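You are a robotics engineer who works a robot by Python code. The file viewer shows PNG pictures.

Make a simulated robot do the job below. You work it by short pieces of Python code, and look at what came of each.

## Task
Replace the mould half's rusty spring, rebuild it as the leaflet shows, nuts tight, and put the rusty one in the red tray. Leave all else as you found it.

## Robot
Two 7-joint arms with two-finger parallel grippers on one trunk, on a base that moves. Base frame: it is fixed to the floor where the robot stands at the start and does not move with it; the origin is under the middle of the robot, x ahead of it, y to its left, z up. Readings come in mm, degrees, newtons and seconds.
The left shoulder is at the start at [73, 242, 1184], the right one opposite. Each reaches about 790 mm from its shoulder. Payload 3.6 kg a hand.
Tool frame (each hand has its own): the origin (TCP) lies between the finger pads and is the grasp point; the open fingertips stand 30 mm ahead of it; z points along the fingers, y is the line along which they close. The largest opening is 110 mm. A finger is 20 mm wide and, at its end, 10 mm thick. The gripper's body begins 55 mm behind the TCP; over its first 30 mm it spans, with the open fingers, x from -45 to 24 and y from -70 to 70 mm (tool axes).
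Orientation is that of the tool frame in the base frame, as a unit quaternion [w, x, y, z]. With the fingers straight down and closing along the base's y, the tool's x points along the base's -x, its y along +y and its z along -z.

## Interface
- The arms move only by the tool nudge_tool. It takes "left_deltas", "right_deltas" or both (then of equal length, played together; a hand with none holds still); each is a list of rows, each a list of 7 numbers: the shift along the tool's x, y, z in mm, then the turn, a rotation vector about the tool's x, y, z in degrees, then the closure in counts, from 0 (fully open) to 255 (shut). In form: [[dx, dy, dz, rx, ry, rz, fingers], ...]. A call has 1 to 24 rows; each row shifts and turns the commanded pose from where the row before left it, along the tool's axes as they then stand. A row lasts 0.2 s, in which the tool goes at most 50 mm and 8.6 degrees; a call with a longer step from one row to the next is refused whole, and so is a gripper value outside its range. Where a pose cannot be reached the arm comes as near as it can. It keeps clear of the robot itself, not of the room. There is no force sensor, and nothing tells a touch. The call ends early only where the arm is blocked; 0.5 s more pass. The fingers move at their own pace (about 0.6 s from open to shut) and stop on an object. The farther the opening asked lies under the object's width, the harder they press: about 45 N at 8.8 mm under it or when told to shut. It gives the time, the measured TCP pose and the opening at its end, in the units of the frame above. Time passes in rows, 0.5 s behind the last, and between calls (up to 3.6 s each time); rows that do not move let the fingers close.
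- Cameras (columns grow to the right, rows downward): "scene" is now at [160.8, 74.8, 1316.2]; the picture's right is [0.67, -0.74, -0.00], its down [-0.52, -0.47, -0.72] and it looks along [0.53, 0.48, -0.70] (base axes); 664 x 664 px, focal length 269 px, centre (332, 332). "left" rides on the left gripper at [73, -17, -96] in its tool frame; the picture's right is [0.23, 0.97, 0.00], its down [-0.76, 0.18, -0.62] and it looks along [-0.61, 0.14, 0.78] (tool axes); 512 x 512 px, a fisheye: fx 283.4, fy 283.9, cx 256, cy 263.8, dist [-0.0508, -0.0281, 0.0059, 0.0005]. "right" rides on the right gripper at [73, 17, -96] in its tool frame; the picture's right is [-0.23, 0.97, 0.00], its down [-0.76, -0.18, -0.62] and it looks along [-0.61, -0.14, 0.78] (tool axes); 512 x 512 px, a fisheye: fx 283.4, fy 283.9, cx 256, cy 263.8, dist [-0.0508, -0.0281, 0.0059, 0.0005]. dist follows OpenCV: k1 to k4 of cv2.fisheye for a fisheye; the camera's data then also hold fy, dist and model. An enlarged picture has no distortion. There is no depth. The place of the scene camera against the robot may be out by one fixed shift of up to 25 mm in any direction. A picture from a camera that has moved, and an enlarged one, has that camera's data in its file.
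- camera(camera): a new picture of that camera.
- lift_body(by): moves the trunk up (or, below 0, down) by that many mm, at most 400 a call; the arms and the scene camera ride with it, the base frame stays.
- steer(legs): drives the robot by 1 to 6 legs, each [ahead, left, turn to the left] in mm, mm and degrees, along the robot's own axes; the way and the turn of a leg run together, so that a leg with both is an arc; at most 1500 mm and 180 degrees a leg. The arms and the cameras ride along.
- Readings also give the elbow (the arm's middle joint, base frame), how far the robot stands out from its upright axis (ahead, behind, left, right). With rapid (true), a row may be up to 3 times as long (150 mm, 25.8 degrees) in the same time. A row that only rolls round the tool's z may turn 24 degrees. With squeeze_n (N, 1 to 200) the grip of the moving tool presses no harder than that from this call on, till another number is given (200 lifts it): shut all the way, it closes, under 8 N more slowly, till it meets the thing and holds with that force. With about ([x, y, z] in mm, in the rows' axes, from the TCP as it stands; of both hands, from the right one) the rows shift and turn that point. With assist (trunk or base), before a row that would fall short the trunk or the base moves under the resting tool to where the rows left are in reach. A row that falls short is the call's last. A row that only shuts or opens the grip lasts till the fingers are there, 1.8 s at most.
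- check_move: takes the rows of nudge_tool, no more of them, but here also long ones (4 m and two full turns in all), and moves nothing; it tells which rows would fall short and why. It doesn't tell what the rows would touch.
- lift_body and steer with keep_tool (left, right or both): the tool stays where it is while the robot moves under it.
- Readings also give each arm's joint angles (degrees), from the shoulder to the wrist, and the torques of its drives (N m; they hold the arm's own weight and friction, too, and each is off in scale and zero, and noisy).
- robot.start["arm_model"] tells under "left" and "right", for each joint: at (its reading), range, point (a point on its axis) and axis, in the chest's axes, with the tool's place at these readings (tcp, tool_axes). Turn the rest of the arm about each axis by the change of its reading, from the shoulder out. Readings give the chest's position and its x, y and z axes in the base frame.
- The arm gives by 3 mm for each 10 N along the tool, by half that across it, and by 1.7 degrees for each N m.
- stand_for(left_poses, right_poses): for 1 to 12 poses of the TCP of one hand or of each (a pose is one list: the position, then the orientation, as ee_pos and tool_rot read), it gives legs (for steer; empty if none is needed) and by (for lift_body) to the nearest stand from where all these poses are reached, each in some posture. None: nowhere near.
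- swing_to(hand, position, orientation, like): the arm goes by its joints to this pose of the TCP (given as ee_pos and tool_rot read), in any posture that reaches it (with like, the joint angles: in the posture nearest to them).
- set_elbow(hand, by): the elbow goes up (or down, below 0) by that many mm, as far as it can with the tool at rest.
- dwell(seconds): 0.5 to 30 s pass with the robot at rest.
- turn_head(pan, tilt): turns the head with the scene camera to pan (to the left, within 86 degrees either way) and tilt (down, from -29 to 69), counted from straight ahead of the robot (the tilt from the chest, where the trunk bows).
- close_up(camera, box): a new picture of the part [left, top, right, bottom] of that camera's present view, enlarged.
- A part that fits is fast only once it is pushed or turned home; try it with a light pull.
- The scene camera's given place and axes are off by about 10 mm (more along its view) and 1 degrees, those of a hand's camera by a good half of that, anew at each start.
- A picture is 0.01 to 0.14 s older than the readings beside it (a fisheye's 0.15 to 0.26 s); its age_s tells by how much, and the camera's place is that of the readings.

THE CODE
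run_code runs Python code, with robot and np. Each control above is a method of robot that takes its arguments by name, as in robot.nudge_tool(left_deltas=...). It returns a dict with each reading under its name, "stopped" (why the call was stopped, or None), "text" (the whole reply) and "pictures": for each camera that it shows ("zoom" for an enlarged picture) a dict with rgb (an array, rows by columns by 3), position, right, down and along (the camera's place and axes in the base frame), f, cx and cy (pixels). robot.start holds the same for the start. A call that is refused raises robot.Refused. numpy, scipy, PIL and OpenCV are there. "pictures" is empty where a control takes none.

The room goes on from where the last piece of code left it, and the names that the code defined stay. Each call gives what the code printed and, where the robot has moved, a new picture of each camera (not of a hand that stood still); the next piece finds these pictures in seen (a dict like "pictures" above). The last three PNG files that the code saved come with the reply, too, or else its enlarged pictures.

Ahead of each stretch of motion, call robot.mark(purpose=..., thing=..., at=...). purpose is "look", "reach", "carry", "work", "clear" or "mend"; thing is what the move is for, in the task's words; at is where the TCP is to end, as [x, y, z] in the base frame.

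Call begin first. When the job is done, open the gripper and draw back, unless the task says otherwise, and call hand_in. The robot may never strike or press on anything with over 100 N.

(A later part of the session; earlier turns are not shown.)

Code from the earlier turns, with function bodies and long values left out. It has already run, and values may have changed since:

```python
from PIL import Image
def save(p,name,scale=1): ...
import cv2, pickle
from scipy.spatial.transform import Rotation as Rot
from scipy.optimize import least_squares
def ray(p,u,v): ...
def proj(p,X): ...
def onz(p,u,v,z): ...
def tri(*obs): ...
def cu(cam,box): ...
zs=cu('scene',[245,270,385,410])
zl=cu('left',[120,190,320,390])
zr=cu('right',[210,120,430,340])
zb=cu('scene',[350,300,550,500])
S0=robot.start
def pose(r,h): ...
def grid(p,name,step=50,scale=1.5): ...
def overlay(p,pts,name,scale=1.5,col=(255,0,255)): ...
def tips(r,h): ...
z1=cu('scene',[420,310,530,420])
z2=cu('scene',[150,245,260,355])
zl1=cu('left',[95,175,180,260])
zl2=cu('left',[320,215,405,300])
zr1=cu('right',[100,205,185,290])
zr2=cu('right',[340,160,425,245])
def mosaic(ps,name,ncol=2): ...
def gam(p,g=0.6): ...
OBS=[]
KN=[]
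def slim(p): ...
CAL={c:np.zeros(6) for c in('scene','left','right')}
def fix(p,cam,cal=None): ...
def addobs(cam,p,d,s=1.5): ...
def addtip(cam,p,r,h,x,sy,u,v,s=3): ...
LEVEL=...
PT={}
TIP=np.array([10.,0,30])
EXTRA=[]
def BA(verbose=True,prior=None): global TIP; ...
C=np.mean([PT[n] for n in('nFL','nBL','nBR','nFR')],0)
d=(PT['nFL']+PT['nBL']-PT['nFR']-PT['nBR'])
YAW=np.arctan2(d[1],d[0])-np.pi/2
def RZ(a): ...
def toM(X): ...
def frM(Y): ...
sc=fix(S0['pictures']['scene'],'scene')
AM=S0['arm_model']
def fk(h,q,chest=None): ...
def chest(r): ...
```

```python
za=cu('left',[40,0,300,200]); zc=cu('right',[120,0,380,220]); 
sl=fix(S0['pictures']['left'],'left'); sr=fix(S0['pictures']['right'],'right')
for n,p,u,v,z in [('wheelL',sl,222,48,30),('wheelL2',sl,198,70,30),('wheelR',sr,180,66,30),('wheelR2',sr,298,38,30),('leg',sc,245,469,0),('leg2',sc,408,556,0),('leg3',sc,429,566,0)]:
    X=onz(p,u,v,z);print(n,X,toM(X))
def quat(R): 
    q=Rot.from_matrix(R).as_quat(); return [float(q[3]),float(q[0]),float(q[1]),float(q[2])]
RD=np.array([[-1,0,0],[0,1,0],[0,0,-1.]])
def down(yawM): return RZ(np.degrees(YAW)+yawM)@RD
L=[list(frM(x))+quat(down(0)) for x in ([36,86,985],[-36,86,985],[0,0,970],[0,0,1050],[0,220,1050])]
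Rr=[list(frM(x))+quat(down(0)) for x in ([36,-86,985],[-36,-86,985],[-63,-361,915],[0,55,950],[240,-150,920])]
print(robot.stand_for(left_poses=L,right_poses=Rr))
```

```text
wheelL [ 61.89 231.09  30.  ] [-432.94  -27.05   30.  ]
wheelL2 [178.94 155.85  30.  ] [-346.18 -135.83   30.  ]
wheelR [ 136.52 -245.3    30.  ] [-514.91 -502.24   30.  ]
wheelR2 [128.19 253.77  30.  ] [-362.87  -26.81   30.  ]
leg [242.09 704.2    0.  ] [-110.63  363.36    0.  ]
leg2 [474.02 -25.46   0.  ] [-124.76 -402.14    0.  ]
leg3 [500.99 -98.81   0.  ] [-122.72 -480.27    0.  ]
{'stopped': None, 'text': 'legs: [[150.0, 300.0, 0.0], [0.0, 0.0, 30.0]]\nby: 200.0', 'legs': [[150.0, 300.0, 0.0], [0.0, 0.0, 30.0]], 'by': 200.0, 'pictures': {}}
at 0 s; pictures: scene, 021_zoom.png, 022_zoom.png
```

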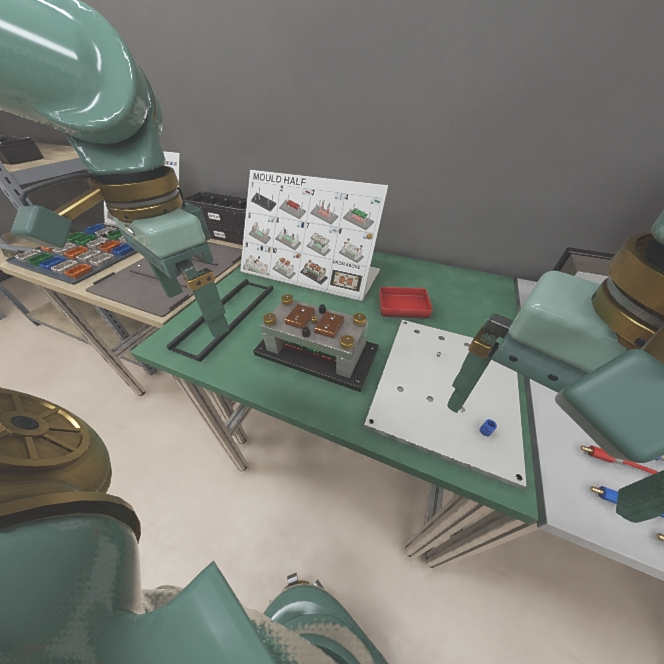

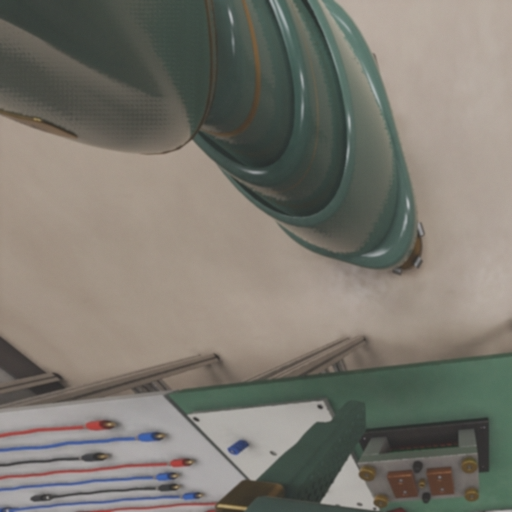

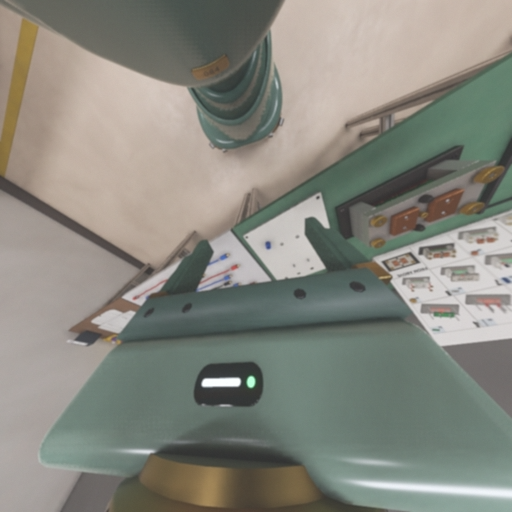

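```python
def ik(h,P,T,ch,q0,w=0.02):
    rg=np.array(AM[h]['range']); q0=np.clip(q0,rg[:,0]+.5,rg[:,1]-.5)
    def f(q):
        p,t,_=fk(h,q,ch)
        return np.concatenate([p-P,np.degrees(Rot.from_matrix(t@T.T).as_rotvec())*3,w*(q-q0)])
    s=least_squares(f,q0,bounds=(rg[:,0],rg[:,1]),max_nfev=40)
    return s.x,np.linalg.norm(s.fun[:6])
def stand(u,v,z,pitch=0,head=0):
    Rz=RZ(np.degrees(YAW)+head); p=frM([u,v,z])+Rz@np.array([53.5*pitch/8.5,0,0])
    return p,Rz@Rot.from_euler('y',pitch,degrees=True).as_matrix()
for z,pitch in((1186,8.5),(1286,4),(1386,0)):
    ch=stand(-400,-20,z,pitch); print('z',z)
    for h,pts in(('left',([36,86,985],[-36,86,985],[0,0,970],[0,0,1050],[0,220,1050])),('right',([36,86,985],[36,-86,985],[-36,-86,985],[-63,-361,915],[0,55,950],[240,-150,920]))):
        for x in pts:
            q,e=ik(h,frM(x),down(0),ch,np.array(S0[h+'_joint angles']))
            print(h,x,q.round(0),round(e,1),toM(fk(h,q,ch)[2][3]).round(0))
```

```text
z 1186
left [36, 86, 985] [-66. 147.  70. 114. 122. -86. 102.] 11.6 [ -58.  368. 1248.]
left [-36, 86, 985] [-66. 147.  72. 127. 121. -88. 117.] 2.0 [ -58.  368. 1249.]
left [0, 0, 970] [-66. 147.  70. 123. 112. -68. 107.] 65.6 [ -58.  369. 1248.]
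left [0, 0, 1050] [-66. 147.  84. 121. 126. -85. 112.] 55.9 [ -59.  367. 1255.]
left [0, 220, 1050] [-20. 147.  24. 124. 143. -60.  65.] 0.0 [-174.  382. 1405.]
right [36, 86, 985] [ 111.   -9. -107.   78.  133.  -89.  109.] 0.0 [ -28. -188. 1242.]
right [36, -86, 985] [ 112.   23. -107.  107.  125.  -90.  108.] 0.0 [ -35. -358. 1244.]
right [-36, -86, 985] [ 114.   24. -107.  123.  122.  -87.  121.] 0.0 [ -40. -364. 1254.]
right [-63, -361, 915] [ 109.   81. -119.  133.  105.  -90.   80.] 0.0 [-252. -566. 1183.]
right [0, 55, 950] [ 109.   -3. -109.   92.  125.  -83.  116.] 0.0 [ -21. -219. 1232.]
right [240, -150, 920] [  97.    8. -107.   41.  130.  -93.   60.] 0.0 [ -15. -276. 1166.]
z 1286
left [36, 86, 985] [-66. 147.  47. 114. 106. -51.  88.] 57.0 [ -92.  373. 1360.]
left [-36, 86, 985] [-66. 147.  47. 124.  99. -54. 101.] 43.0 [ -92.  374. 1360.]
left [0, 0, 970] [-66. 147.  49. 122.  96. -42.  97.] 111.2 [ -92.  373. 1361.]
left [0, 0, 1050] [-66. 147.  61. 121. 109. -58.  99.] 80.8 [ -92.  370. 1366.]
left [0, 220, 1050] [-45. 147.  26. 118. 123. -51.  71.] 0.0 [-134.  381. 1440.]
right [36, 86, 985] [  95.  -12. -114.   66.  124.  -81.   99.] 0.0 [ -56. -169. 1277.]
right [36, -86, 985] [  97.   19. -114.   97.  112.  -79.  100.] 0.0 [ -51. -338. 1287.]
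right [-36, -86, 985] [  97.   21. -115.  113.  106.  -80.  115.] 0.0 [ -55. -351. 1290.]
right [-63, -361, 915] [  94.   68. -127.  119.   89.  -68.   75.] 0.0 [-219. -543. 1267.]
right [0, 55, 950] [  93.   -6. -117.   80.  115.  -75.  107.] 0.0 [ -49. -201. 1265.]
right [240, -150, 920] [ 78.  -5. -94.  11. 112. -82.  40.] 19.2 [ -60. -207. 1196.]
z 1386
left [36, 86, 985] [-66. 147.  31. 115.  92. -27.  83.] 134.4 [-124.  379. 1473.]
left [-36, 86, 985] [-66. 147.  29. 123.  84. -28.  94.] 117.7 [-124.  379. 1473.]
left [0, 0, 970] [-66. 147.  34. 122.  84. -25.  94.] 185.3 [-123.  378. 1475.]
left [0, 0, 1050] [-66. 147.  43. 121.  95. -35.  92.] 137.0 [-123.  375. 1478.]
left [0, 220, 1050] [-66. 147.  27. 110. 108. -42.  72.] 15.3 [-124.  380. 1472.]
right [36, 86, 985] [  75.  -20. -120.   41.  121.  -75.   83.] 0.0 [-109. -131. 1300.]
right [36, -86, 985] [  81.   13. -117.   79.  105.  -70.   89.] 0.0 [ -77. -308. 1322.]
right [-36, -86, 985] [  82.   16. -121.   97.   96.  -69.  105.] 0.0 [ -79. -326. 1330.]
right [-63, -361, 915] [  77.   55. -129.   99.   82.  -50.   69.] 0.0 [-191. -503. 1322.]
right [0, 55, 950] [  75.  -12. -122.   58.  111.  -68.   93.] 0.0 [ -95. -172. 1292.]
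right [240, -150, 920] [ 64.  -4. -86.  11.  94. -61.  34.] 62.4 [-103. -212. 1251.]
at 0 s; pictures: none, as the robot has not moved
```

```python
def brief(r):
    s='t=%.1f stopped=%s'%(r['t'],r['stopped'])
    for h in('left','right'):
        if h+'_ee_pos' not in r: continue
        P,R=pose(r,h); Rm=RZ(-np.degrees(YAW))@R@RD.T
        s+='\n %s M=%s ypr=%s open=%.1f q=%s tq=%s'%(h,toM(P),Rot.from_matrix(Rm).as_euler('ZYX',degrees=True),r[h+'_opening'],np.array(r[h+'_joint angles']).round(0),np.array(r[h+'_joint torques']))
    print(s)
x0,y0,h0=S0['robot x, y, heading']
tg=frM([-410,-20,0]); dxy=(RZ(-h0)@(tg-[x0,y0,0]))[:2]; th=YAW-np.radians(h0)
V=np.array([[np.sin(th),-(1-np.cos(th))],[1-np.cos(th),np.sin(th)]])/th
leg=list(np.linalg.solve(V,dxy))+[np.degrees(th)]; print(leg)
robot.mark(purpose='reach',thing='mould half',at=[float(a) for a in frM([-64,10,1143])])
r=robot.steer(legs=[[float(a) for a in leg]]); print(r['text'])
r=robot.turn_head(pan=0,tilt=48); brief(r); print(toM(list(r['robot x, y, heading'][:2])+[0]),r['robot x, y, heading'])
S1=r
```

```text
[np.float64(118.14270305062837), np.float64(230.61105528745668), np.float64(18.590767090908304)]
t: 2.2
left_ee_pos: [197.0, 711.3, 1133.1]
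left_tool_rot: [-0.001, -0.162, 0.987, 0.0]
left_opening: 109.9
left_joint angles: [34.4, 145.2, -25.2, 134.9, 157.2, -78.8, 32.1]
left_joint torques: [1.81, 5.57, 3.3, -3.58, 0.16, -0.05, 0.06]
left_elbow: [-68.4, 649.0, 1419.4]
right_ee_pos: [400.6, 383.6, 1144.1]
right_tool_rot: [0.001, -0.162, 0.987, -0.001]
right_opening: 110.1
right_joint angles: [133.8, 8.5, -96.6, 104.7, 153.5, -97.4, 121.1]
right_joint torques: [12.57, 1.74, 4.96, -4.4, 0.05, 0.0, 0.0]
right_elbow: [474.6, 103.9, 1360.6]
trunk travel left (down, up): [-300.0, 463.0]
robot x, y, heading: [79.6, 242.1, 18.7]
stands out: [414.0, 323.0, 502.0, 314.0]
chest position: [130.6, 261.7, 1187.0]
chest axes: [[0.9371, 0.3159, -0.1483], [-0.3196, 0.9476, -0.001], [0.1402, 0.0483, 0.9889]]
head pan, tilt: [42.3, 44.2]
t=3.7 stopped=None
 left M=[-151.33  382.83 1133.7 ] ypr=[-0.05 -0.02  0.11] open=109.9 q=[ 34. 145. -25. 135. 157. -79.  32.] tq=[ 1.94  5.45  3.25 -3.4   0.08  0.03  0.1 ]
 right M=[ -65.67    7.27 1143.2 ] ypr=[-0.05 -0.11 -0.02] open=110.1 q=[134.   8. -97. 105. 154. -97. 121.] tq=[12.74  1.98  4.94 -4.19 -0.05  0.09  0.04]
[-412.77  -22.68    0.  ] [79.6, 241.7, 18.7]
at 4 s; pictures: scene, right, left
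```

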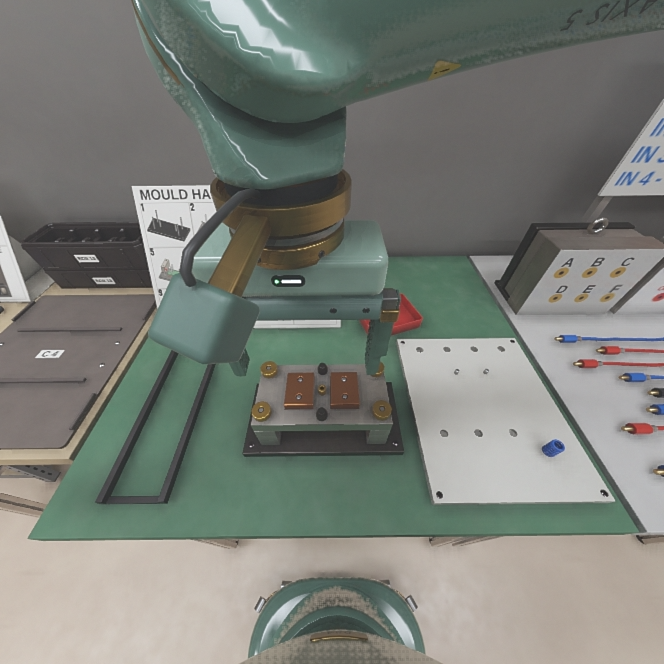

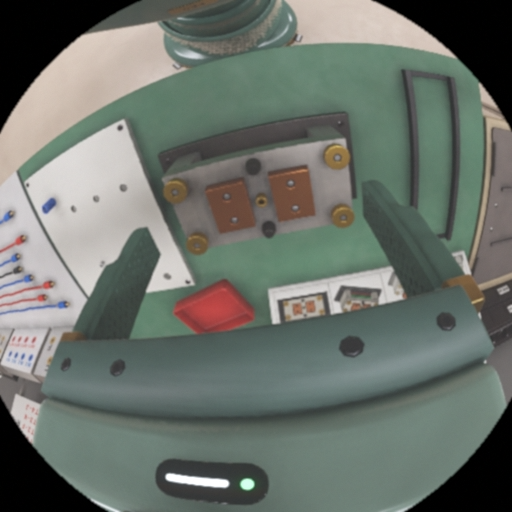

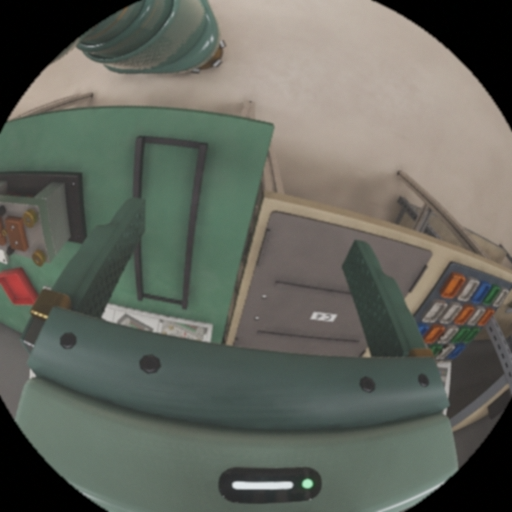

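```python
s1=cu('scene',[240,330,410,500]); r1=cu('right',[150,85,370,305]); s1b=cu('scene',[390,310,620,540])
save(s1,'a.png',1.5);save(r1,'b.png',2);save(s1b,'c.png',1.5)
```

```text
at 4 s; pictures: a.png, b.png, c.png
```

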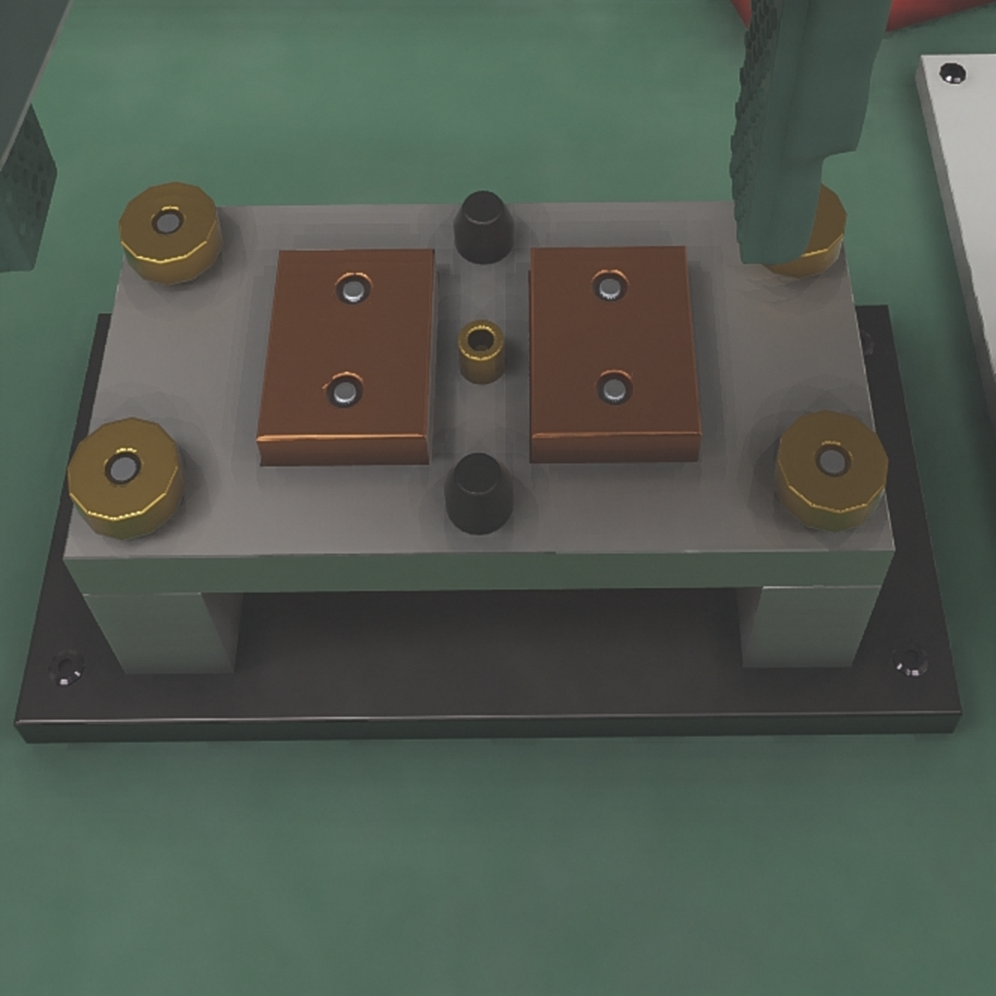

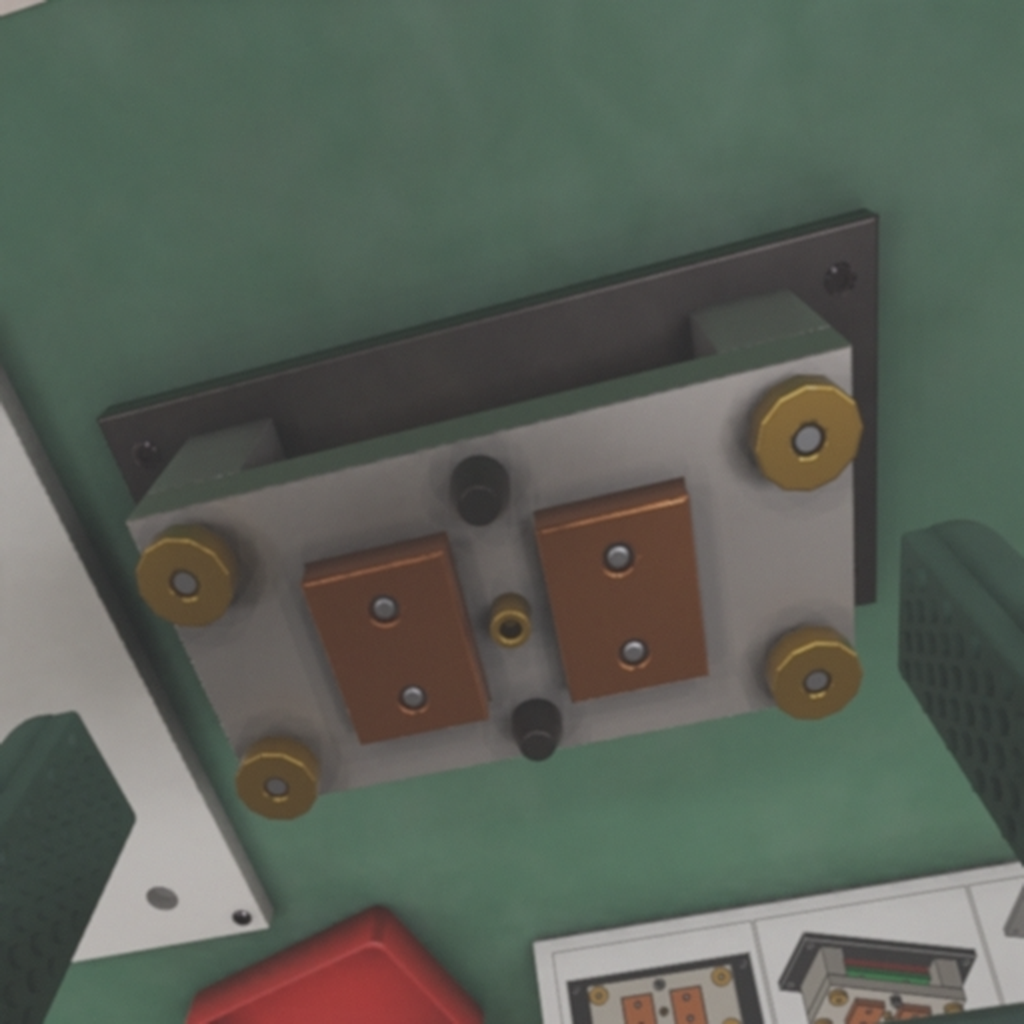

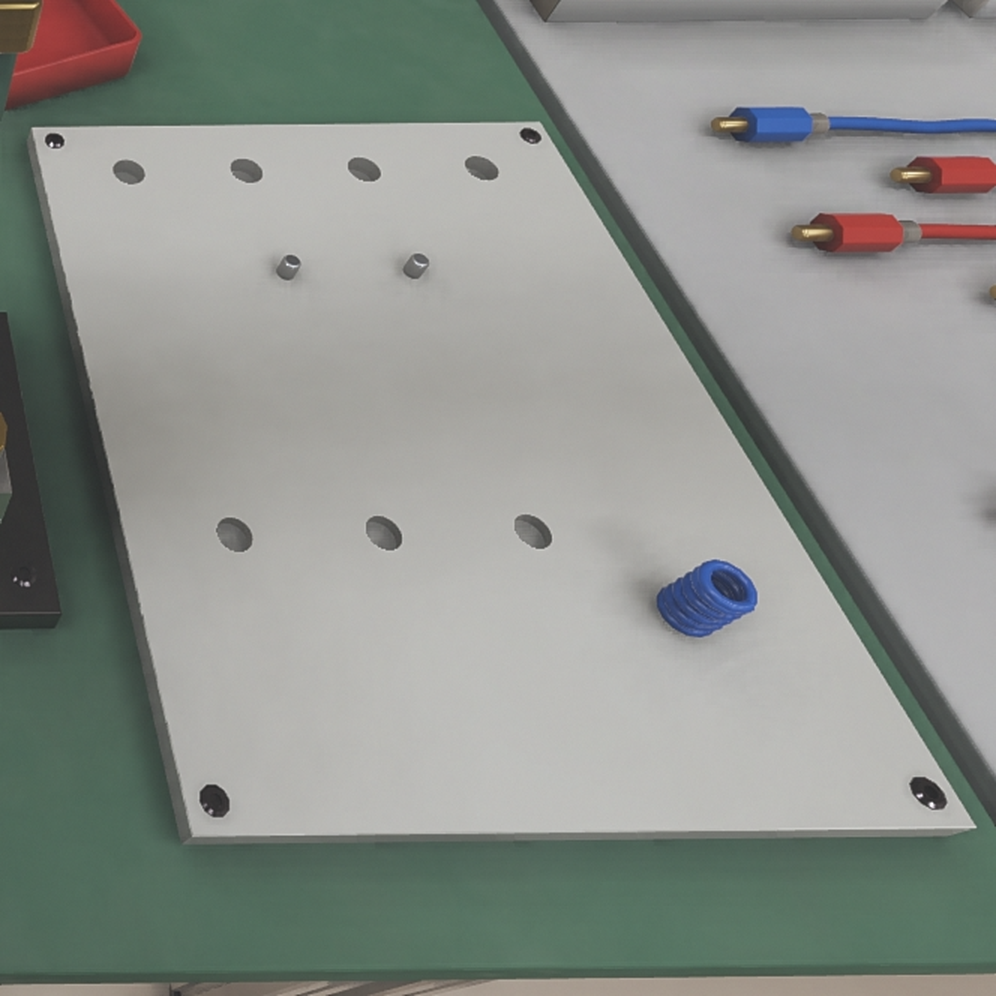

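```python
CAL['scene2']=CAL['scene'].copy()
def sc_(d,s): return {k:(v[0]/s,v[1]/s) for k,v in d.items()}
addobs('scene2',s1,sc_({'nFL':(123,467),'nBL':(168,222),'nFR':(832,461),'pLf':(345,391),'pLb':(353,290),'pRf':(614,389),'pRb':(609,287),'bush':(481,339),'plFL':(64,556),'plFR':(894,549),'baFL':(15,722),'baFR':(962,713),'sFL':(66,666),'sFR':(911,660),'wBL':(953,73),'dF':(478,474),'dB':(483,207),'iL1':(257,438),'iL2':(427,436),'iR1':(531,435),'iR2':(701,433),'iL3':(279,250),'iL4':(435,249),'iR3':(531,247),'iR4':(685,246),'spFL':(83,594),'spFR':(883,586),'spFLb':(127,673),'spFLi':(201,594),'spFRi':(763,587)},1.5),1.0)
addobs('right',r1,sc_({'nFL':(808,439),'nBL':(818,681),'nFR':(184,583),'nBR':(277,787),'pLf':(618,556),'pLb':(633,651),'pRf':(384,608),'pRb':(413,696),'bush':(511,628),'plFL':(852,347),'plFR':(127,522),'baFL':(878,216),'baFR':(99,420),'sFL':(840,277),'sFR':(146,453),'wBL':(242,917),'hB1':(162,898),'dF':(480,505),'dB':(538,744),'iL1':(687,495),'iL2':(536,529),'iR1':(447,550),'iR2':(303,582),'iL3':(709,675),'iL4':(573,702),'iR3':(489,719),'iR4':(361,744),'spFLb':(790,290)},2),1.0)
addobs('scene2',s1b,sc_({'wFL':(214,800),'wFR':(928,793),'wBL':(55,140),'hB1':(129,171),'hB2':(246,170),'hF2':(384,532),'peg1':(291,261),'spring':(730,586),'sFR':(24,576),'baFR':(62,613)},1.5),1.0)
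LEVEL+= [['baFL','baFR'],['dF','dB'],['iL1','iL2','iR1','iR2','iL3','iL4','iR3','iR4']]
def BA(verbose=True,show=None):
    global TIP
    from collections import Counter
    cnt=Counter(o[2] for o in OBS); names=[n for n in cnt if cnt[n]>1]
    ob=[o for o in OBS if o[2] in names]
    for n in names:
        if n not in PT: PT[n]=tri(*[(fix(o[1],o[0]),o[3],o[4]) for o in ob if o[2]==n])[0]
    cams=list(CAL); k=6*len(cams)
    x0=np.concatenate([CAL[c] for c in cams]+[TIP]+[PT[n] for n in names])
    def un(x): return {c:x[6*i:6*i+6] for i,c in enumerate(cams)},x[k:k+3],{n:x[k+3+3*i:k+6+3*i] for i,n in enumerate(names)}
    groups={}
    for o in ob: groups.setdefault((o[0],tuple(o[1]['position']),tuple(o[1]['along']),o[1]['f'],o[1]['cx'],o[1]['cy']),[]).append(o)
    ob=[o for g in groups.values() for o in g]
    G=[(g[0][0],g[0][1],[o[2] for o in g],np.array([o[3:5] for o in g]),np.array([[o[5]] for o in g])) for g in groups.values()]
    def f(x):
        cal,tp,pt=un(x); r=[]
        for c,p,ns,uv,s in G: r+=list(((proj(fix(p,c,cal),np.array([pt[n] for n in ns]))-uv)/s).ravel())
        for c,p,P,R,(x_,sy,o),u,v,s in KN: r+=list((proj(fix(p,c,cal),P+R@np.array([x_*tp[0],sy*(o+tp[1]),tp[2]]))[0]-(u,v))/s)
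        for c in cams: r+=list(cal[c]/([20,20,20,1,1,1] if c.startswith('scene') else [4,4,4,.6,.6,.6]))
        r+=list((cal['scene'][3:]-cal['scene2'][3:])/0.1)+list((tp-[10,0,30])/[1,.5,1])
        for g in LEVEL:
            z=np.array([pt[n][2] for n in g if n in pt])
            if len(z)>1: r+=list((z-z.mean())/0.3)
        for e in EXTRA: r+=list(e(pt))
        return np.array(r)
    s=least_squares(f,x0,loss='soft_l1',f_scale=2,max_nfev=30)
    cal,tp,pt=un(s.x); CAL.update(cal);PT.update(pt);TIP=tp
    cov=np.linalg.inv(s.jac.T@s.jac); sd=np.sqrt(np.diag(cov)); sc,st,sp=un(sd)
    if verbose:
        for c in cams: print(c,CAL[c],sc[c])
        print('tip',tp,'rms',np.sqrt(np.mean(s.fun**2)))
        for n in (show or names): print(n,toM(PT[n]),sp[n])
        for i,o in enumerate(ob+KN):
            if np.abs(s.fun[2*i:2*i+2]).max()>2.5: print('big',o[0],o[2] if isinstance(o[2],str) else o[4],s.fun[2*i:2*i+2])
BA()
t1=cu('scene',[205,315,275,385]); t2=cu('scene',[340,315,410,385])
mosaic([gam(t1),gam(t2)],'a.png')
P,R=pose(S1,'right')
for t in(t1,t2): print(proj(fix(t,'scene2'),[P+R@np.array([x,y,30]) for y in(-55,55) for x in(-10,10)]).ravel())
```

```text
scene [  2.65 -22.21   2.68   0.53   0.08   0.58] [1.32 1.27 1.02 0.17 0.17 0.1 ]
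left [ 2.89 -4.23  1.63 -0.02  0.26  0.51] [0.44 0.78 1.15 0.18 0.13 0.1 ]
right [ 2.97  1.67  7.45 -0.52 -0.13 -0.05] [0.47 0.83 1.12 0.23 0.15 0.07]
scene2 [ -4.35 -21.59  -0.06   0.51  -0.01   0.63] [1.08 1.1  1.13 0.19 0.17 0.09]
tip [ 9.77  0.47 29.63] rms 0.42918274393750383
nFL [-34.05  86.16 968.02] [0.75 0.57 1.43]
nBL [ 38.16  86.35 968.05] [0.91 0.72 1.43]
nBR [ 38.13 -86.09 968.03] [1.15 0.68 1.43]
nFR [-34.34 -86.11 968.05] [0.87 0.53 1.42]
bush [  2.38   0.04 964.5 ] [1.03 0.6  1.73]
pLf [-13.27  34.05 966.18] [0.82 0.55 1.44]
pLb [ 16.86  34.05 966.23] [0.89 0.61 1.44]
pRf [-13.32 -33.99 966.24] [0.87 0.53 1.44]
pRb [ 16.78 -33.92 966.26] [0.95 0.57 1.44]
plFL [-48.87 101.39 951.37] [0.81 0.66 1.49]
plFR [ -49.24 -101.28  951.32] [0.96 0.56 1.48]
baFL [-61.98 130.34 873.64] [1.06 0.92 2.02]
sFL [-47.7  118.82 874.83] [1.03 0.73 1.55]
sFR [ -48.2  -118.31  874.82] [1.16 0.7  1.52]
spring [ -64.87 -359.47  902.61] [1.54 1.12 2.01]
wFL [-122.87 -170.1   873.02] [1.1  0.71 1.58]
wFR [-122.96 -410.86  873.03] [1.41 1.31 1.62]
hF2 [ -32.68 -261.51  872.86] [1.34 0.97 1.82]
peg1 [  88.44 -261.57  880.91] [2.11 1.09 2.42]
hB2 [ 148.31 -261.7   872.84] [2.04 1.17 1.84]
wBL [ 168.82 -170.71  873.05] [2.08 0.99 1.62]
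hB1 [ 148.48 -203.56  872.88] [1.91 1.07 1.83]
sBR [  52.52 -117.77  874.82] [1.78 1.17 1.57]
baFR [ -61.94 -130.26  873.59] [1.32 0.79 2.05]
dF [-36.58  -0.06 967.71] [1.41 0.62 3.26]
dB [ 41.95   0.01 967.72] [2.09 0.86 3.27]
iL1 [-25.25  54.92 965.03] [0.97 0.71 2.22]
iL2 [-25.23  12.97 965.02] [1.04 0.57 2.22]
iR1 [-25.16 -12.71 965.  ] [1.07 0.54 2.22]
iR2 [-25.19 -54.96 965.01] [1.14 0.56 2.21]
iL3 [ 30.58  55.35 965.01] [1.24 0.84 2.22]
iL4 [ 30.43  13.09 965.  ] [1.31 0.69 2.22]
iR3 [ 30.64 -13.2  965.02] [1.35 0.64 2.22]
iR4 [ 30.43 -55.09 965.02] [1.42 0.61 2.22]
spFLb [-45.13 104.86 862.81] [1.85 2.27 6.51]
[1517.59  424.02 1536.05  590.41  443.18  434.79  403.    601.67]
[ 236.99  424.02  255.45  590.41 -837.42  434.79 -877.6   601.67]
at 4 s; pictures: a.png
```

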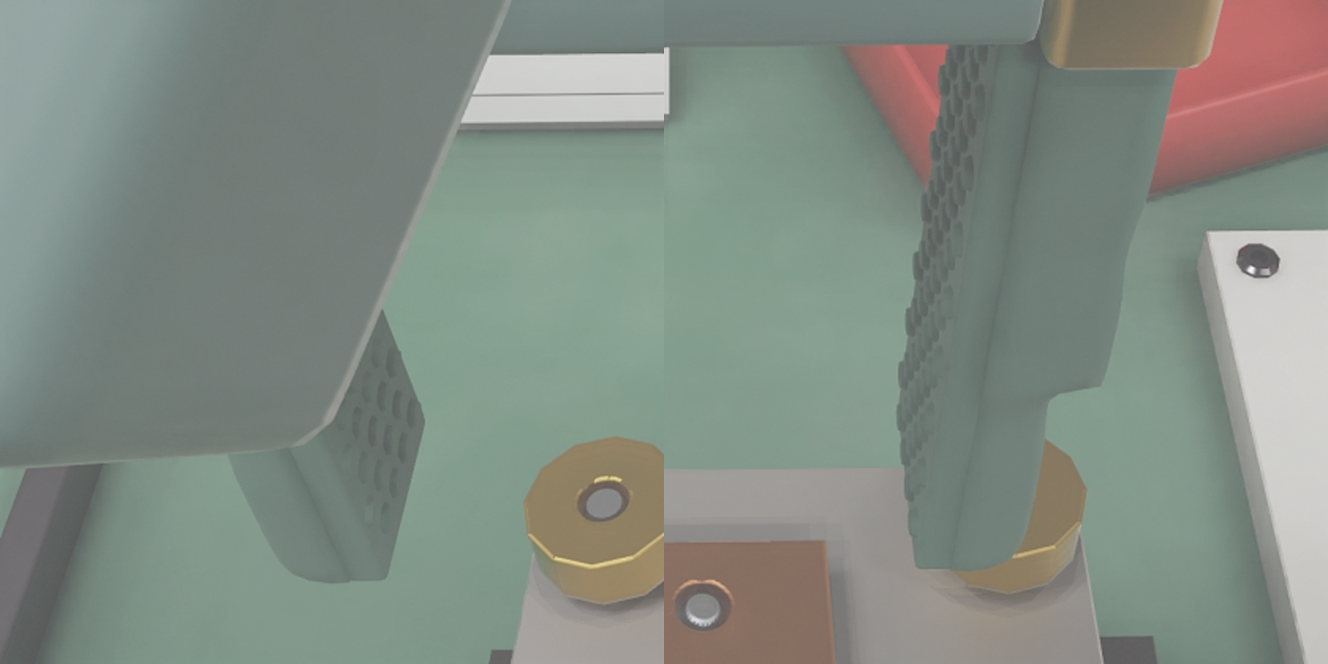

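```python
addtip('scene2',t1,S1,'right',-1,1,425,420,3);addtip('scene2',t1,S1,'right',1,1,387,581,3);addtip('scene2',t2,S1,'right',1,-1,915-664,569,3)
BA(show=['nFL','nBL','nBR','nFR','plFL','plFR','wFL','spring','iL1'])
def circ(c,r,n=36): 
    a=np.linspace(0,2*np.pi,n,endpoint=False); return np.array(c)+np.stack([r*np.cos(a),r*np.sin(a),0*a],1)
n1=cu('scene',[242,392,282,432]); p=fix(n1,'scene2'); c=PT['nFL']
overlay(p,np.vstack([circ(c,13.5),circ([c[0],c[1],PT['plFL'][2]],13.5),circ(c,3)]),'a.png',1.5)
n2=cu('left',[0,185,85,270]); p=fix(n2,'left')
overlay(p,np.vstack([circ(c,13.5),circ([c[0],c[1],PT['plFL'][2]],13.5),circ(c,3)]),'b.png',2)
```

```text
scene [  4.38 -22.76   3.55   0.31  -0.18   0.75] [1.17 1.23 1.   0.15 0.16 0.08]
left [ 2.94 -3.38  1.77  0.34  0.24  0.58] [0.43 0.74 1.04 0.15 0.12 0.1 ]
right [ 3.05  2.73  7.81 -0.02 -0.19 -0.08] [0.46 0.78 1.03 0.18 0.15 0.08]
scene2 [ -2.2  -20.71   0.12   0.36  -0.25   0.79] [0.77 0.98 1.11 0.17 0.15 0.07]
tip [ 9.73  0.48 29.69] rms 0.48123834444941016
nFL [-35.34  86.13 967.17] [0.65 0.55 1.35]
nBL [ 36.67  86.26 967.17] [0.81 0.69 1.36]
nBR [ 36.4  -85.89 967.13] [1.04 0.65 1.35]
nFR [-35.87 -86.13 967.19] [0.75 0.48 1.34]
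plFL [-50.37 101.33 950.89] [0.7  0.64 1.44]
plFR [ -50.97 -101.18  950.82] [0.83 0.51 1.42]
wFL [-124.65 -169.65  872.37] [0.96 0.67 1.52]
spring [ -66.53 -358.45  901.12] [1.41 1.08 1.92]
iL1 [-25.77  55.15 962.27] [0.9  0.69 1.96]
at 4 s; pictures: a.png, b.png
```

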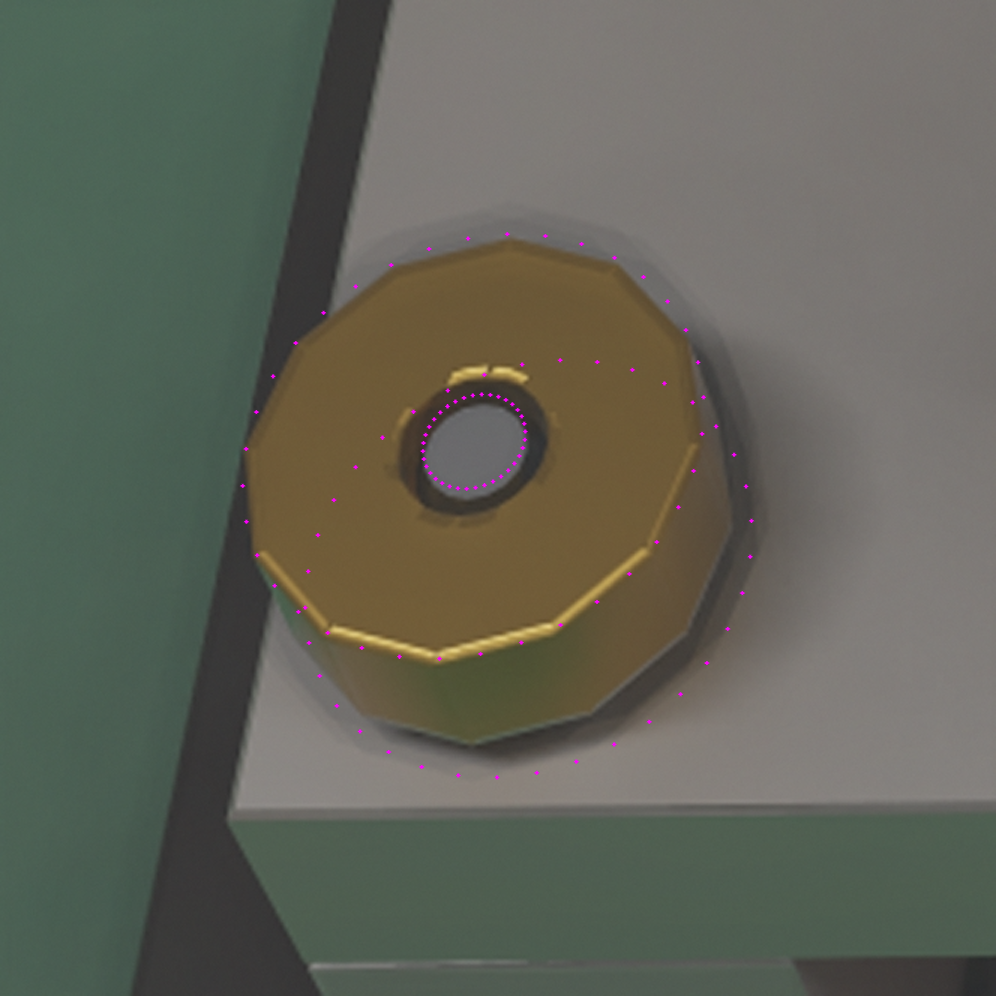

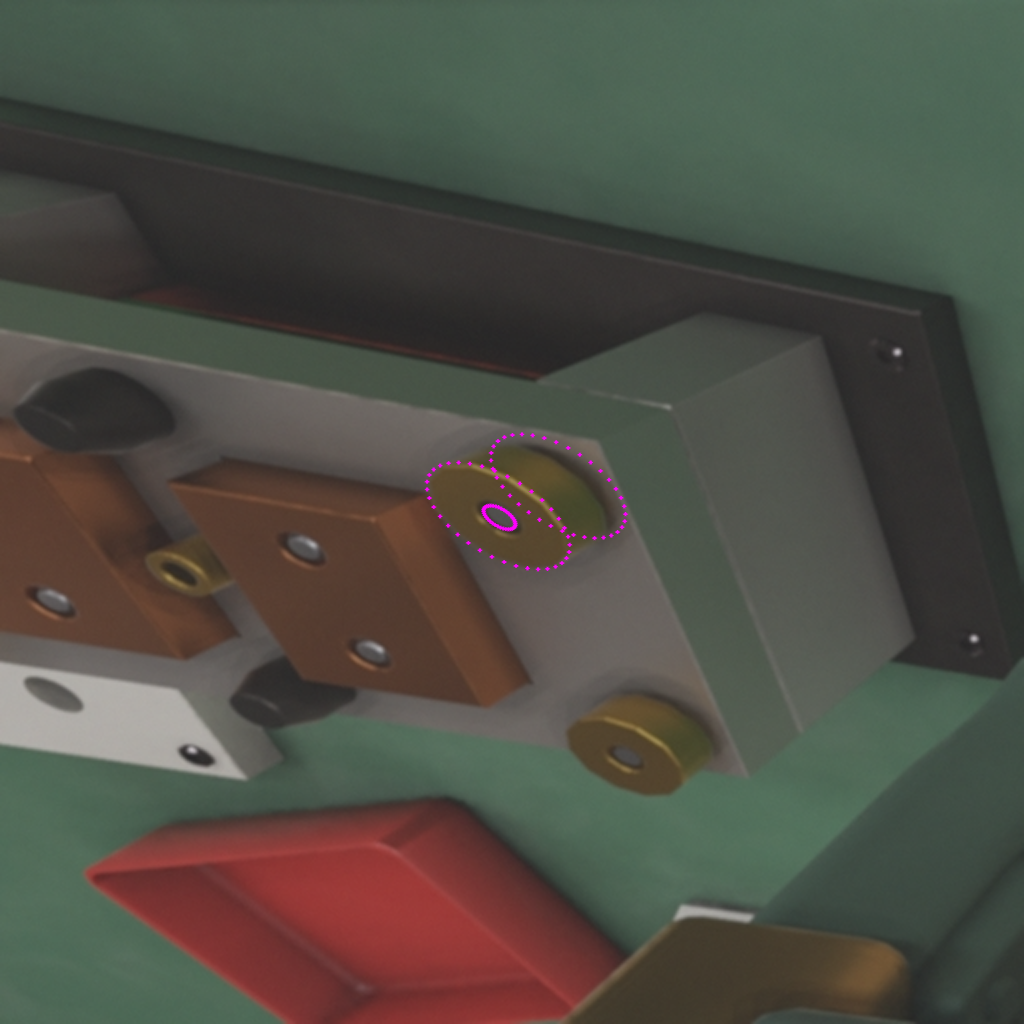

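```python
addobs('left',n2,sc_({'nFL':(499,518),'nBL':(626,756),'pLf':(304,548),'pLb':(370,652),'pRb':(53,600),'plFL':(672,408),'sFL':(889,353),'baFL':(920,315),'wBL':(197,755),'iL1':(376,521),'iL2':(171,483),'iL3':(481,705),'iL4':(307,680),'spFLb':(820,338),'bush':(178,573),'dF':(47,424),'hB1':(53,694),'plBL':(747,776),'spBL':(803,733)},2),1.2)
addobs('scene2',n1,sc_({'nFL':(475,451),'plFL':(229,820),'spFL':(307,966)},1.5),3)
BA(show=['nFL','nBL','nBR','nFR','plFL','plFR','wFL','spring','iL1','dF','spFL','spFLb','baFL','bush','pLf'])
print(toM(onz(fix(n2,'left'),747/2,776/2,PT['plFL'][2])))
# nut FL bottom vertices seen in two views
print(toM(onz(fix(n1,'scene2'),438/1.5,660/1.5,PT['nFL'][2])),[toM(onz(fix(n1,'scene2'),472/1.5,743/1.5,z)) for z in(951,953,955)])
```

```text
code13:35: RuntimeWarning: invalid value encountered in sqrt
  cov=np.linalg.inv(s.jac.T@s.jac); sd=np.sqrt(np.diag(cov)); sc,st,sp=un(sd)
scene [  4.38 -22.76   3.55   0.31  -0.18   0.75] [0.74 0.66 0.54 0.09 0.08 0.07]
left [ 2.94 -3.38  1.77  0.34  0.24  0.58] [0.27 0.37 0.5  0.09 0.07 0.04]
right [ 3.05  2.73  7.81 -0.02 -0.19 -0.08] [0.33 0.38 0.42 0.12 0.09 0.07]
scene2 [ -2.2  -20.71   0.12   0.36  -0.25   0.79] [0.01  nan  nan 0.07 0.03 0.06]
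tip [ 9.73  0.48 29.69] rms 2.1088124608068566
nFL [-35.34  86.13 967.17] [0.5  0.34 0.53]
nBL [ 36.67  86.26 967.17] [0.63 0.44 0.57]
nBR [ 36.4  -85.89 967.13] [0.9  0.51 0.61]
nFR [-35.87 -86.13 967.19] [0.65 0.35 0.6 ]
plFL [-50.37 101.33 950.89] [0.56 0.53 0.93]
plFR [ -50.97 -101.18  950.82] [0.73 0.37 0.9 ]
wFL [-124.65 -169.65  872.37] [0.74 0.42 0.82]
spring [ -66.53 -358.45  901.12] [1.22 0.79 1.34]
iL1 [-25.77  55.15 962.27] [0.62 0.46 0.82]
dF [-37.11  -0.2  964.76] [0.97 0.46 1.98]
spFL [-212.56  -18.26 1322.99] [ nan 0.01 0.22]
spFLb [-47.83 104.52 864.66] [1.35 1.9  5.43]
baFL [-64.16 130.24 874.18] [0.62 0.45 0.78]
bush [  0.88  -0.03 963.58] [0.64 0.38 0.64]
pLf [-14.67  33.97 965.27] [0.59 0.39 0.64]
big left pLf [-2.6  -0.11]
big left pRb [-3.35  0.41]
big left plFL [-28.65  14.37]
big left iL1 [ 4.91 -1.25]
big left iL2 [ 3.02 -0.59]
big left iL3 [8.28 1.15]
big left iL4 [ 3.17 -0.77]
big left spFLb [16.41 -0.34]
big left dF [7.34 1.64]
big scene2 plFL [ 0.81 -3.39]
[ 53.26  99.83 950.89]
[-48.95  85.86 967.17] [array([-46.77,  87.62, 951.  ]), array([-47.66,  87.06, 953.  ]), array([-48.55,  86.49, 955.  ])]
at 4 s; pictures: none, as the robot has not moved
```

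```python
OBS[:]=[o for o in OBS if o[2]!='spFL']; PT.pop('spFL')
BA(show=['nFL','nBL','nBR','nFR','plFL','plFR','wFL','spring','iL1','dF','spFLb','baFL','bush','pLf'])
print(toM(onz(fix(n2,'left'),747/2,776/2,PT['plFL'][2])))
print(toM(onz(fix(n1,'scene2'),438/1.5,660/1.5,PT['nFL'][2])),[toM(onz(fix(n1,'scene2'),472/1.5,743/1.5,z)) for z in(951,953,955)])
print([ (o[0],o[3],o[4]) for o in OBS if o[2]=='plFL'])
```

```text
scene [  4.19 -23.01   3.4    0.23  -0.14   0.78] [1.04 1.17 0.96 0.13 0.14 0.08]
left [ 3.13 -3.07  1.82  0.46  0.19  0.55] [0.29 0.71 1.02 0.12 0.08 0.05]
right [ 3.2   2.89  8.02  0.07 -0.26 -0.1 ] [0.39 0.76 1.02 0.16 0.12 0.07]
scene2 [ -2.54 -20.99   0.4    0.29  -0.19   0.82] [0.68 0.92 1.09 0.15 0.13 0.06]
tip [ 9.72  0.43 29.7 ] rms 1.3866566732417411
nFL [-35.68  85.91 967.01] [0.6  0.39 1.21]
nBL [ 36.42  86.01 966.94] [0.72 0.5  1.22]
nBR [ 36.1  -86.11 966.89] [0.99 0.56 1.24]
nFR [-36.05 -86.26 966.94] [0.72 0.39 1.24]
plFL [-49.22 102.66 946.73] [0.7  0.65 1.62]
plFR [ -49.69 -101.98  947.22] [0.87 0.44 1.6 ]
wFL [-124.95 -169.95  871.85] [0.82 0.5  1.43]
spring [ -66.92 -358.83  900.69] [1.28 0.95 1.88]
iL1 [-26.82  54.64 964.41] [0.65 0.42 1.23]
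dF [-38.74  -0.36 967.58] [0.67 0.4  1.26]
spFLb [-51.45 101.45 875.78] [0.86 0.54 1.46]
baFL [-64.3  130.01 874.23] [0.81 0.5  1.36]
bush [  0.42  -0.24 963.79] [0.71 0.43 1.26]
pLf [-14.46  33.92 964.48] [0.66 0.42 1.22]
big left plFL [ 2.97 -2.15]
big left plFL [-18.43  14.34]
[ 57.17  95.55 946.73]
[-48.94  85.79 967.01] [array([-46.84,  87.5 , 951.  ]), array([-47.73,  86.94, 953.  ]), array([-48.62,  86.37, 955.  ])]
[('scene', 75, 264), ('left', 420, 176), ('scene2', 42.666666666666664, 370.6666666666667), ('right', 426.0, 173.5), ('left', 336.0, 204.0), ('scene2', 152.66666666666666, 546.6666666666666)]
at 4 s; pictures: none, as the robot has not moved
```

```python
OBS[:]=[o for o in OBS if not(o[2]=='plFL' and o[3]==336.0)]
addobs('left',n2,sc_({'plFL':(598,441),'spFL':(672,408)},2),1.2); addobs('scene2',n1,sc_({'spFL':(307,966)},1.5),3)
BA(show=['nFL','nBL','nBR','nFR','plFL','plFR','wFL','spring','iL1','dF','spFL','spFLb','baFL','bush','pLf'])
print(toM(onz(fix(n2,'left'),747/2,776/2,PT['plFL'][2])))
for x in (frM([-36,-86,986]),):
    print(x)
```

```text
scene [  3.79 -23.01   3.29   0.26  -0.09   0.77] [1.03 1.16 0.95 0.13 0.14 0.08]
left [ 3.2  -3.29  2.03  0.38  0.16  0.58] [0.28 0.71 1.02 0.12 0.08 0.05]
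right [ 3.25  2.75  8.04  0.01 -0.28 -0.11] [0.39 0.76 1.02 0.16 0.12 0.07]
scene2 [ -2.81 -20.78   0.62   0.34  -0.13   0.81] [0.67 0.92 1.09 0.15 0.12 0.06]
tip [ 9.72  0.38 29.68] rms 0.551290631592132
nFL [-35.45  85.78 966.99] [0.6  0.38 1.21]
nBL [ 36.64  85.87 966.96] [0.72 0.5  1.22]
nBR [ 36.35 -86.23 966.94] [0.99 0.56 1.24]
nFR [-35.87 -86.33 967.  ] [0.71 0.39 1.24]
plFL [-50.97 100.79 951.43] [0.63 0.4  1.23]
plFR [ -51.26 -101.25  951.24] [0.76 0.41 1.27]
wFL [-124.69 -170.03  871.86] [0.82 0.49 1.42]
spring [ -66.75 -359.    900.76] [1.28 0.95 1.87]
iL1 [-26.58  54.52 964.29] [0.65 0.42 1.23]
dF [-38.51  -0.47 967.44] [0.67 0.4  1.26]
spFL [-51.23 101.16 929.69] [0.71 0.44 1.3 ]
spFLb [-51.07 101.3  875.46] [0.86 0.54 1.46]
baFL [-63.92 129.89 874.07] [0.81 0.5  1.36]
bush [  0.63  -0.33 963.78] [0.71 0.43 1.26]
pLf [-14.25  33.83 964.48] [0.65 0.42 1.22]
[ 52.58 100.08 951.43]
[456.79 302.46 986.  ]
at 4 s; pictures: none, as the robot has not moved
```

```python
LAST=dict(S1)
def cnt(w): return float(np.clip(255*(1-w/110),0,255))
GR={'left':0.,'right':0.}
def yawof(r,h):
    P,R=pose(r,h); Rm=RZ(-np.degrees(YAW))@R@RD.T
    return Rot.from_matrix(Rm).as_euler('ZYX',degrees=True)
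def ori(yaw,pitch=0,roll=0):
    return RZ(np.degrees(YAW))@Rot.from_euler('ZYX',[yaw,pitch,roll],degrees=True).as_matrix()@RD
def torows(P,R,seq):
    rows=[]
    for p,Rn,g in seq:
        rows.append([float(a) for a in list(R.T@(p-P))+list(np.degrees(Rot.from_matrix(R.T@Rn).as_rotvec()))+[g]])
        P,R=p,Rn
    return rows
from scipy.interpolate import PchipInterpolator
UY={'left':0.,'right':0.}   # unwrapped yaw
def curyaw(h):
    y=yawof(LAST,h); y[0]+=360*np.round((UY[h]-y[0])/360); return y
def plan(h,wps,v=40,w=8.0,start=None):
    """wps: (u,v,z,yaw[,pitch]), grip ; smooth path through them"""
    P,R=pose(LAST,h); y=curyaw(h)
    K=[np.concatenate([toM(P),y,[GR[h]]])]
    for x,g in wps:
        x=list(x)+[0]*(6-len(x)); K.append(np.array(x+[K[-1][6] if g is None else g],float))
    K=np.array(K); d=np.diff(K,axis=0)
    T=np.maximum(np.maximum(np.linalg.norm(d[:,:3],axis=1)/v,np.linalg.norm(d[:,3:6],axis=1)/w),0.6)
    T=np.concatenate([[0],np.cumsum(T)]); f=PchipInterpolator(T,K,axis=0)
    n=int(np.ceil(T[-1]))+1
    while True:
        s=np.linspace(0,1,n+1)[1:]; a=min(0.5,1.2/n)
        s=np.where(s<a,s*s/(2*a),np.where(s>1-a,1-a-(1-s)**2/(2*a),s-a/2))/(1-a)
        X=f(s*T[-1]); rows=torows(P,R,[(frM(x[:3]),ori(*x[3:6]),float(np.clip(x[6],0,255))) for x in X])
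        A=np.array(rows)
        if np.linalg.norm(A[:,:3],axis=1).max()<49 and np.linalg.norm(A[:,3:6],axis=1).max()<8.5: break
        n+=1
    return rows,X
def run(h,rows,show=True,**kw):
    global LAST
    for i in range(0,len(rows),24):
        part=[[float(a) for a in x] for x in rows[i:i+24]]
        r=robot.nudge_tool(**{h+'_deltas':part},**kw); LAST.update(r); GR[h]=part[-1][6]
        UY[h]-=sum(x[5] for x in part)
        if r['stopped']: print('STOPPED',r['stopped']); break
    if show: one(h)
    return r
def one(h):
    r=LAST; print('t=%.1f %s M=%s ypr=%s open=%.1f q=%s tq=%s'%(r['t'],h,toM(r[h+'_ee_pos']),curyaw(h),r[h+'_opening'],np.array(r[h+'_joint angles']).round(0),np.array(r[h+'_joint torques'])))
def mark(p,t,x): robot.mark(purpose=p,thing=t,at=[float(a) for a in frM(x[:3])])
NUT={n:toM(PT['n'+n])[:2] for n in('FL','BL','FR','BR')}
u,v=NUT['FR']
rows,X=plan('right',[((u,v,1060,-35),cnt(45)),((u,v,1008,-40),cnt(36))])
print(len(rows)); print(robot.check_move(right_deltas=rows)['text'])
mark('reach','front right nut',(u,v,1008))
r=run('right',rows); print(r['text'])
```

```text
8
every row is in reach
t=6.2 right M=[ -34.56  -87.07 1007.8 ] ypr=[-40.12  -0.02  -0.11] open=36.0 q=[ 127.   21. -116.  120.  129.  -77.  150.] tq=[13.43 -0.34  5.01 -2.43 -0.14  0.14  0.07]
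t: 6.2
left_ee_pos: [197.4, 709.5, 1133.7]
left_tool_rot: [-0.001, -0.162, 0.987, 0.001]
left_opening: 109.9
left_joint angles: [34.8, 145.5, -25.1, 134.7, 157.9, -79.3, 31.9]
left_joint torques: [1.69, 5.02, 3.31, -3.47, 0.1, 0.05, 0.09]
left_elbow: [-71.9, 644.6, 1416.1]
right_ee_pos: [458.5, 301.9, 1007.8]
right_tool_rot: [0.0, 0.186, 0.983, -0.001]
right_opening: 36.0
right_joint angles: [127.2, 20.9, -116.3, 119.8, 129.1, -76.6, 150.2]
right_joint torques: [13.43, -0.34, 5.01, -2.43, -0.14, 0.14, 0.07]
right_elbow: [508.2, 43.1, 1315.3]
right joints allow a turn about the tool's z of: [60.0, -360.0]
trunk travel left (down, up): [-300.0, 463.0]
robot x, y, heading: [79.6, 241.7, 18.7]
stands out: [434.0, 323.0, 500.0, 396.0]
chest position: [131.1, 260.7, 1183.5]
chest axes: [[0.9369, 0.3156, -0.1504], [-0.3192, 0.9477, -0.0001], [0.1425, 0.0481, 0.9886]]
head pan, tilt: [0.1, 47.9]
at 6 s; pictures: scene, right
```

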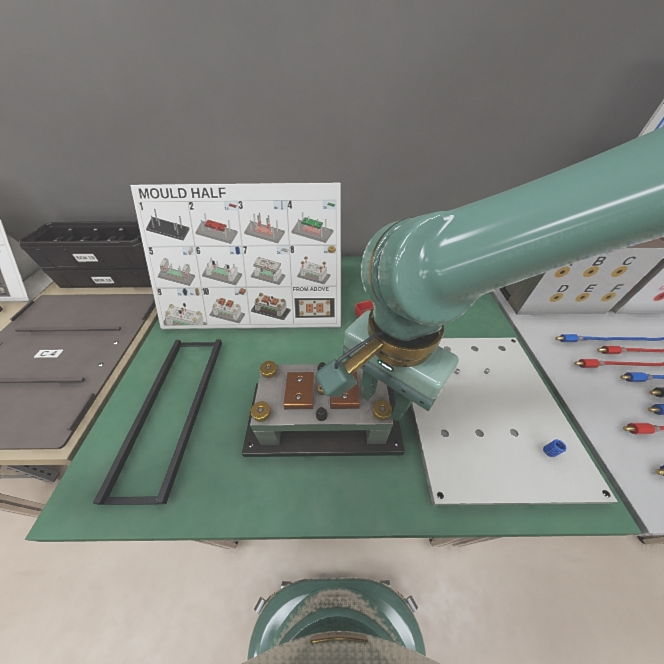

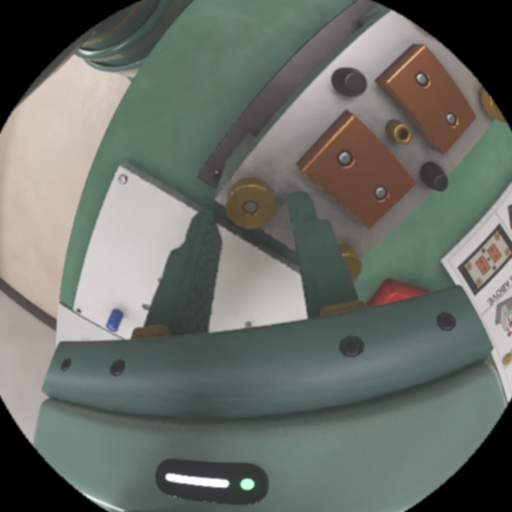

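```python
S2=dict(LAST)
a1=cu('right',[190,140,330,280]); a2=cu('right',[300,40,480,220]); a3=cu('scene',[340,355,450,465])
def ov(p,cam,pts,scale=2,r=1.5):
    im=cv2.resize(gam(p,0.75),None,fx=scale,fy=scale,interpolation=cv2.INTER_CUBIC).copy()
    for u,v in proj(fix(p,cam),np.array(pts)):
        if abs(u)<5000 and abs(v)<5000: cv2.circle(im,(int(round(u*scale*16)),int(round(v*scale*16))),int(16*r),(255,0,255),-1,cv2.LINE_AA,4)
    return im
def pads(r,h):
    P,R=pose(r,h); o=r[h+'_opening']/2+TIP[1]
    return [P+R@np.array([x*TIP[0],s*o,TIP[2]]) for s in(-1,1) for x in(-1,1)]
def sv(im,name): Image.fromarray(im).save(name)
allp=list(PT.values())
sv(ov(a1,'right',allp+pads(S2,'right')),'a.png'); sv(ov(a2,'right',allp),'b.png'); sv(ov(a3,'scene2',allp+pads(S2,'right'),1.5),'c.png')
```

```text
at 6 s; pictures: a.png, b.png, c.png
```

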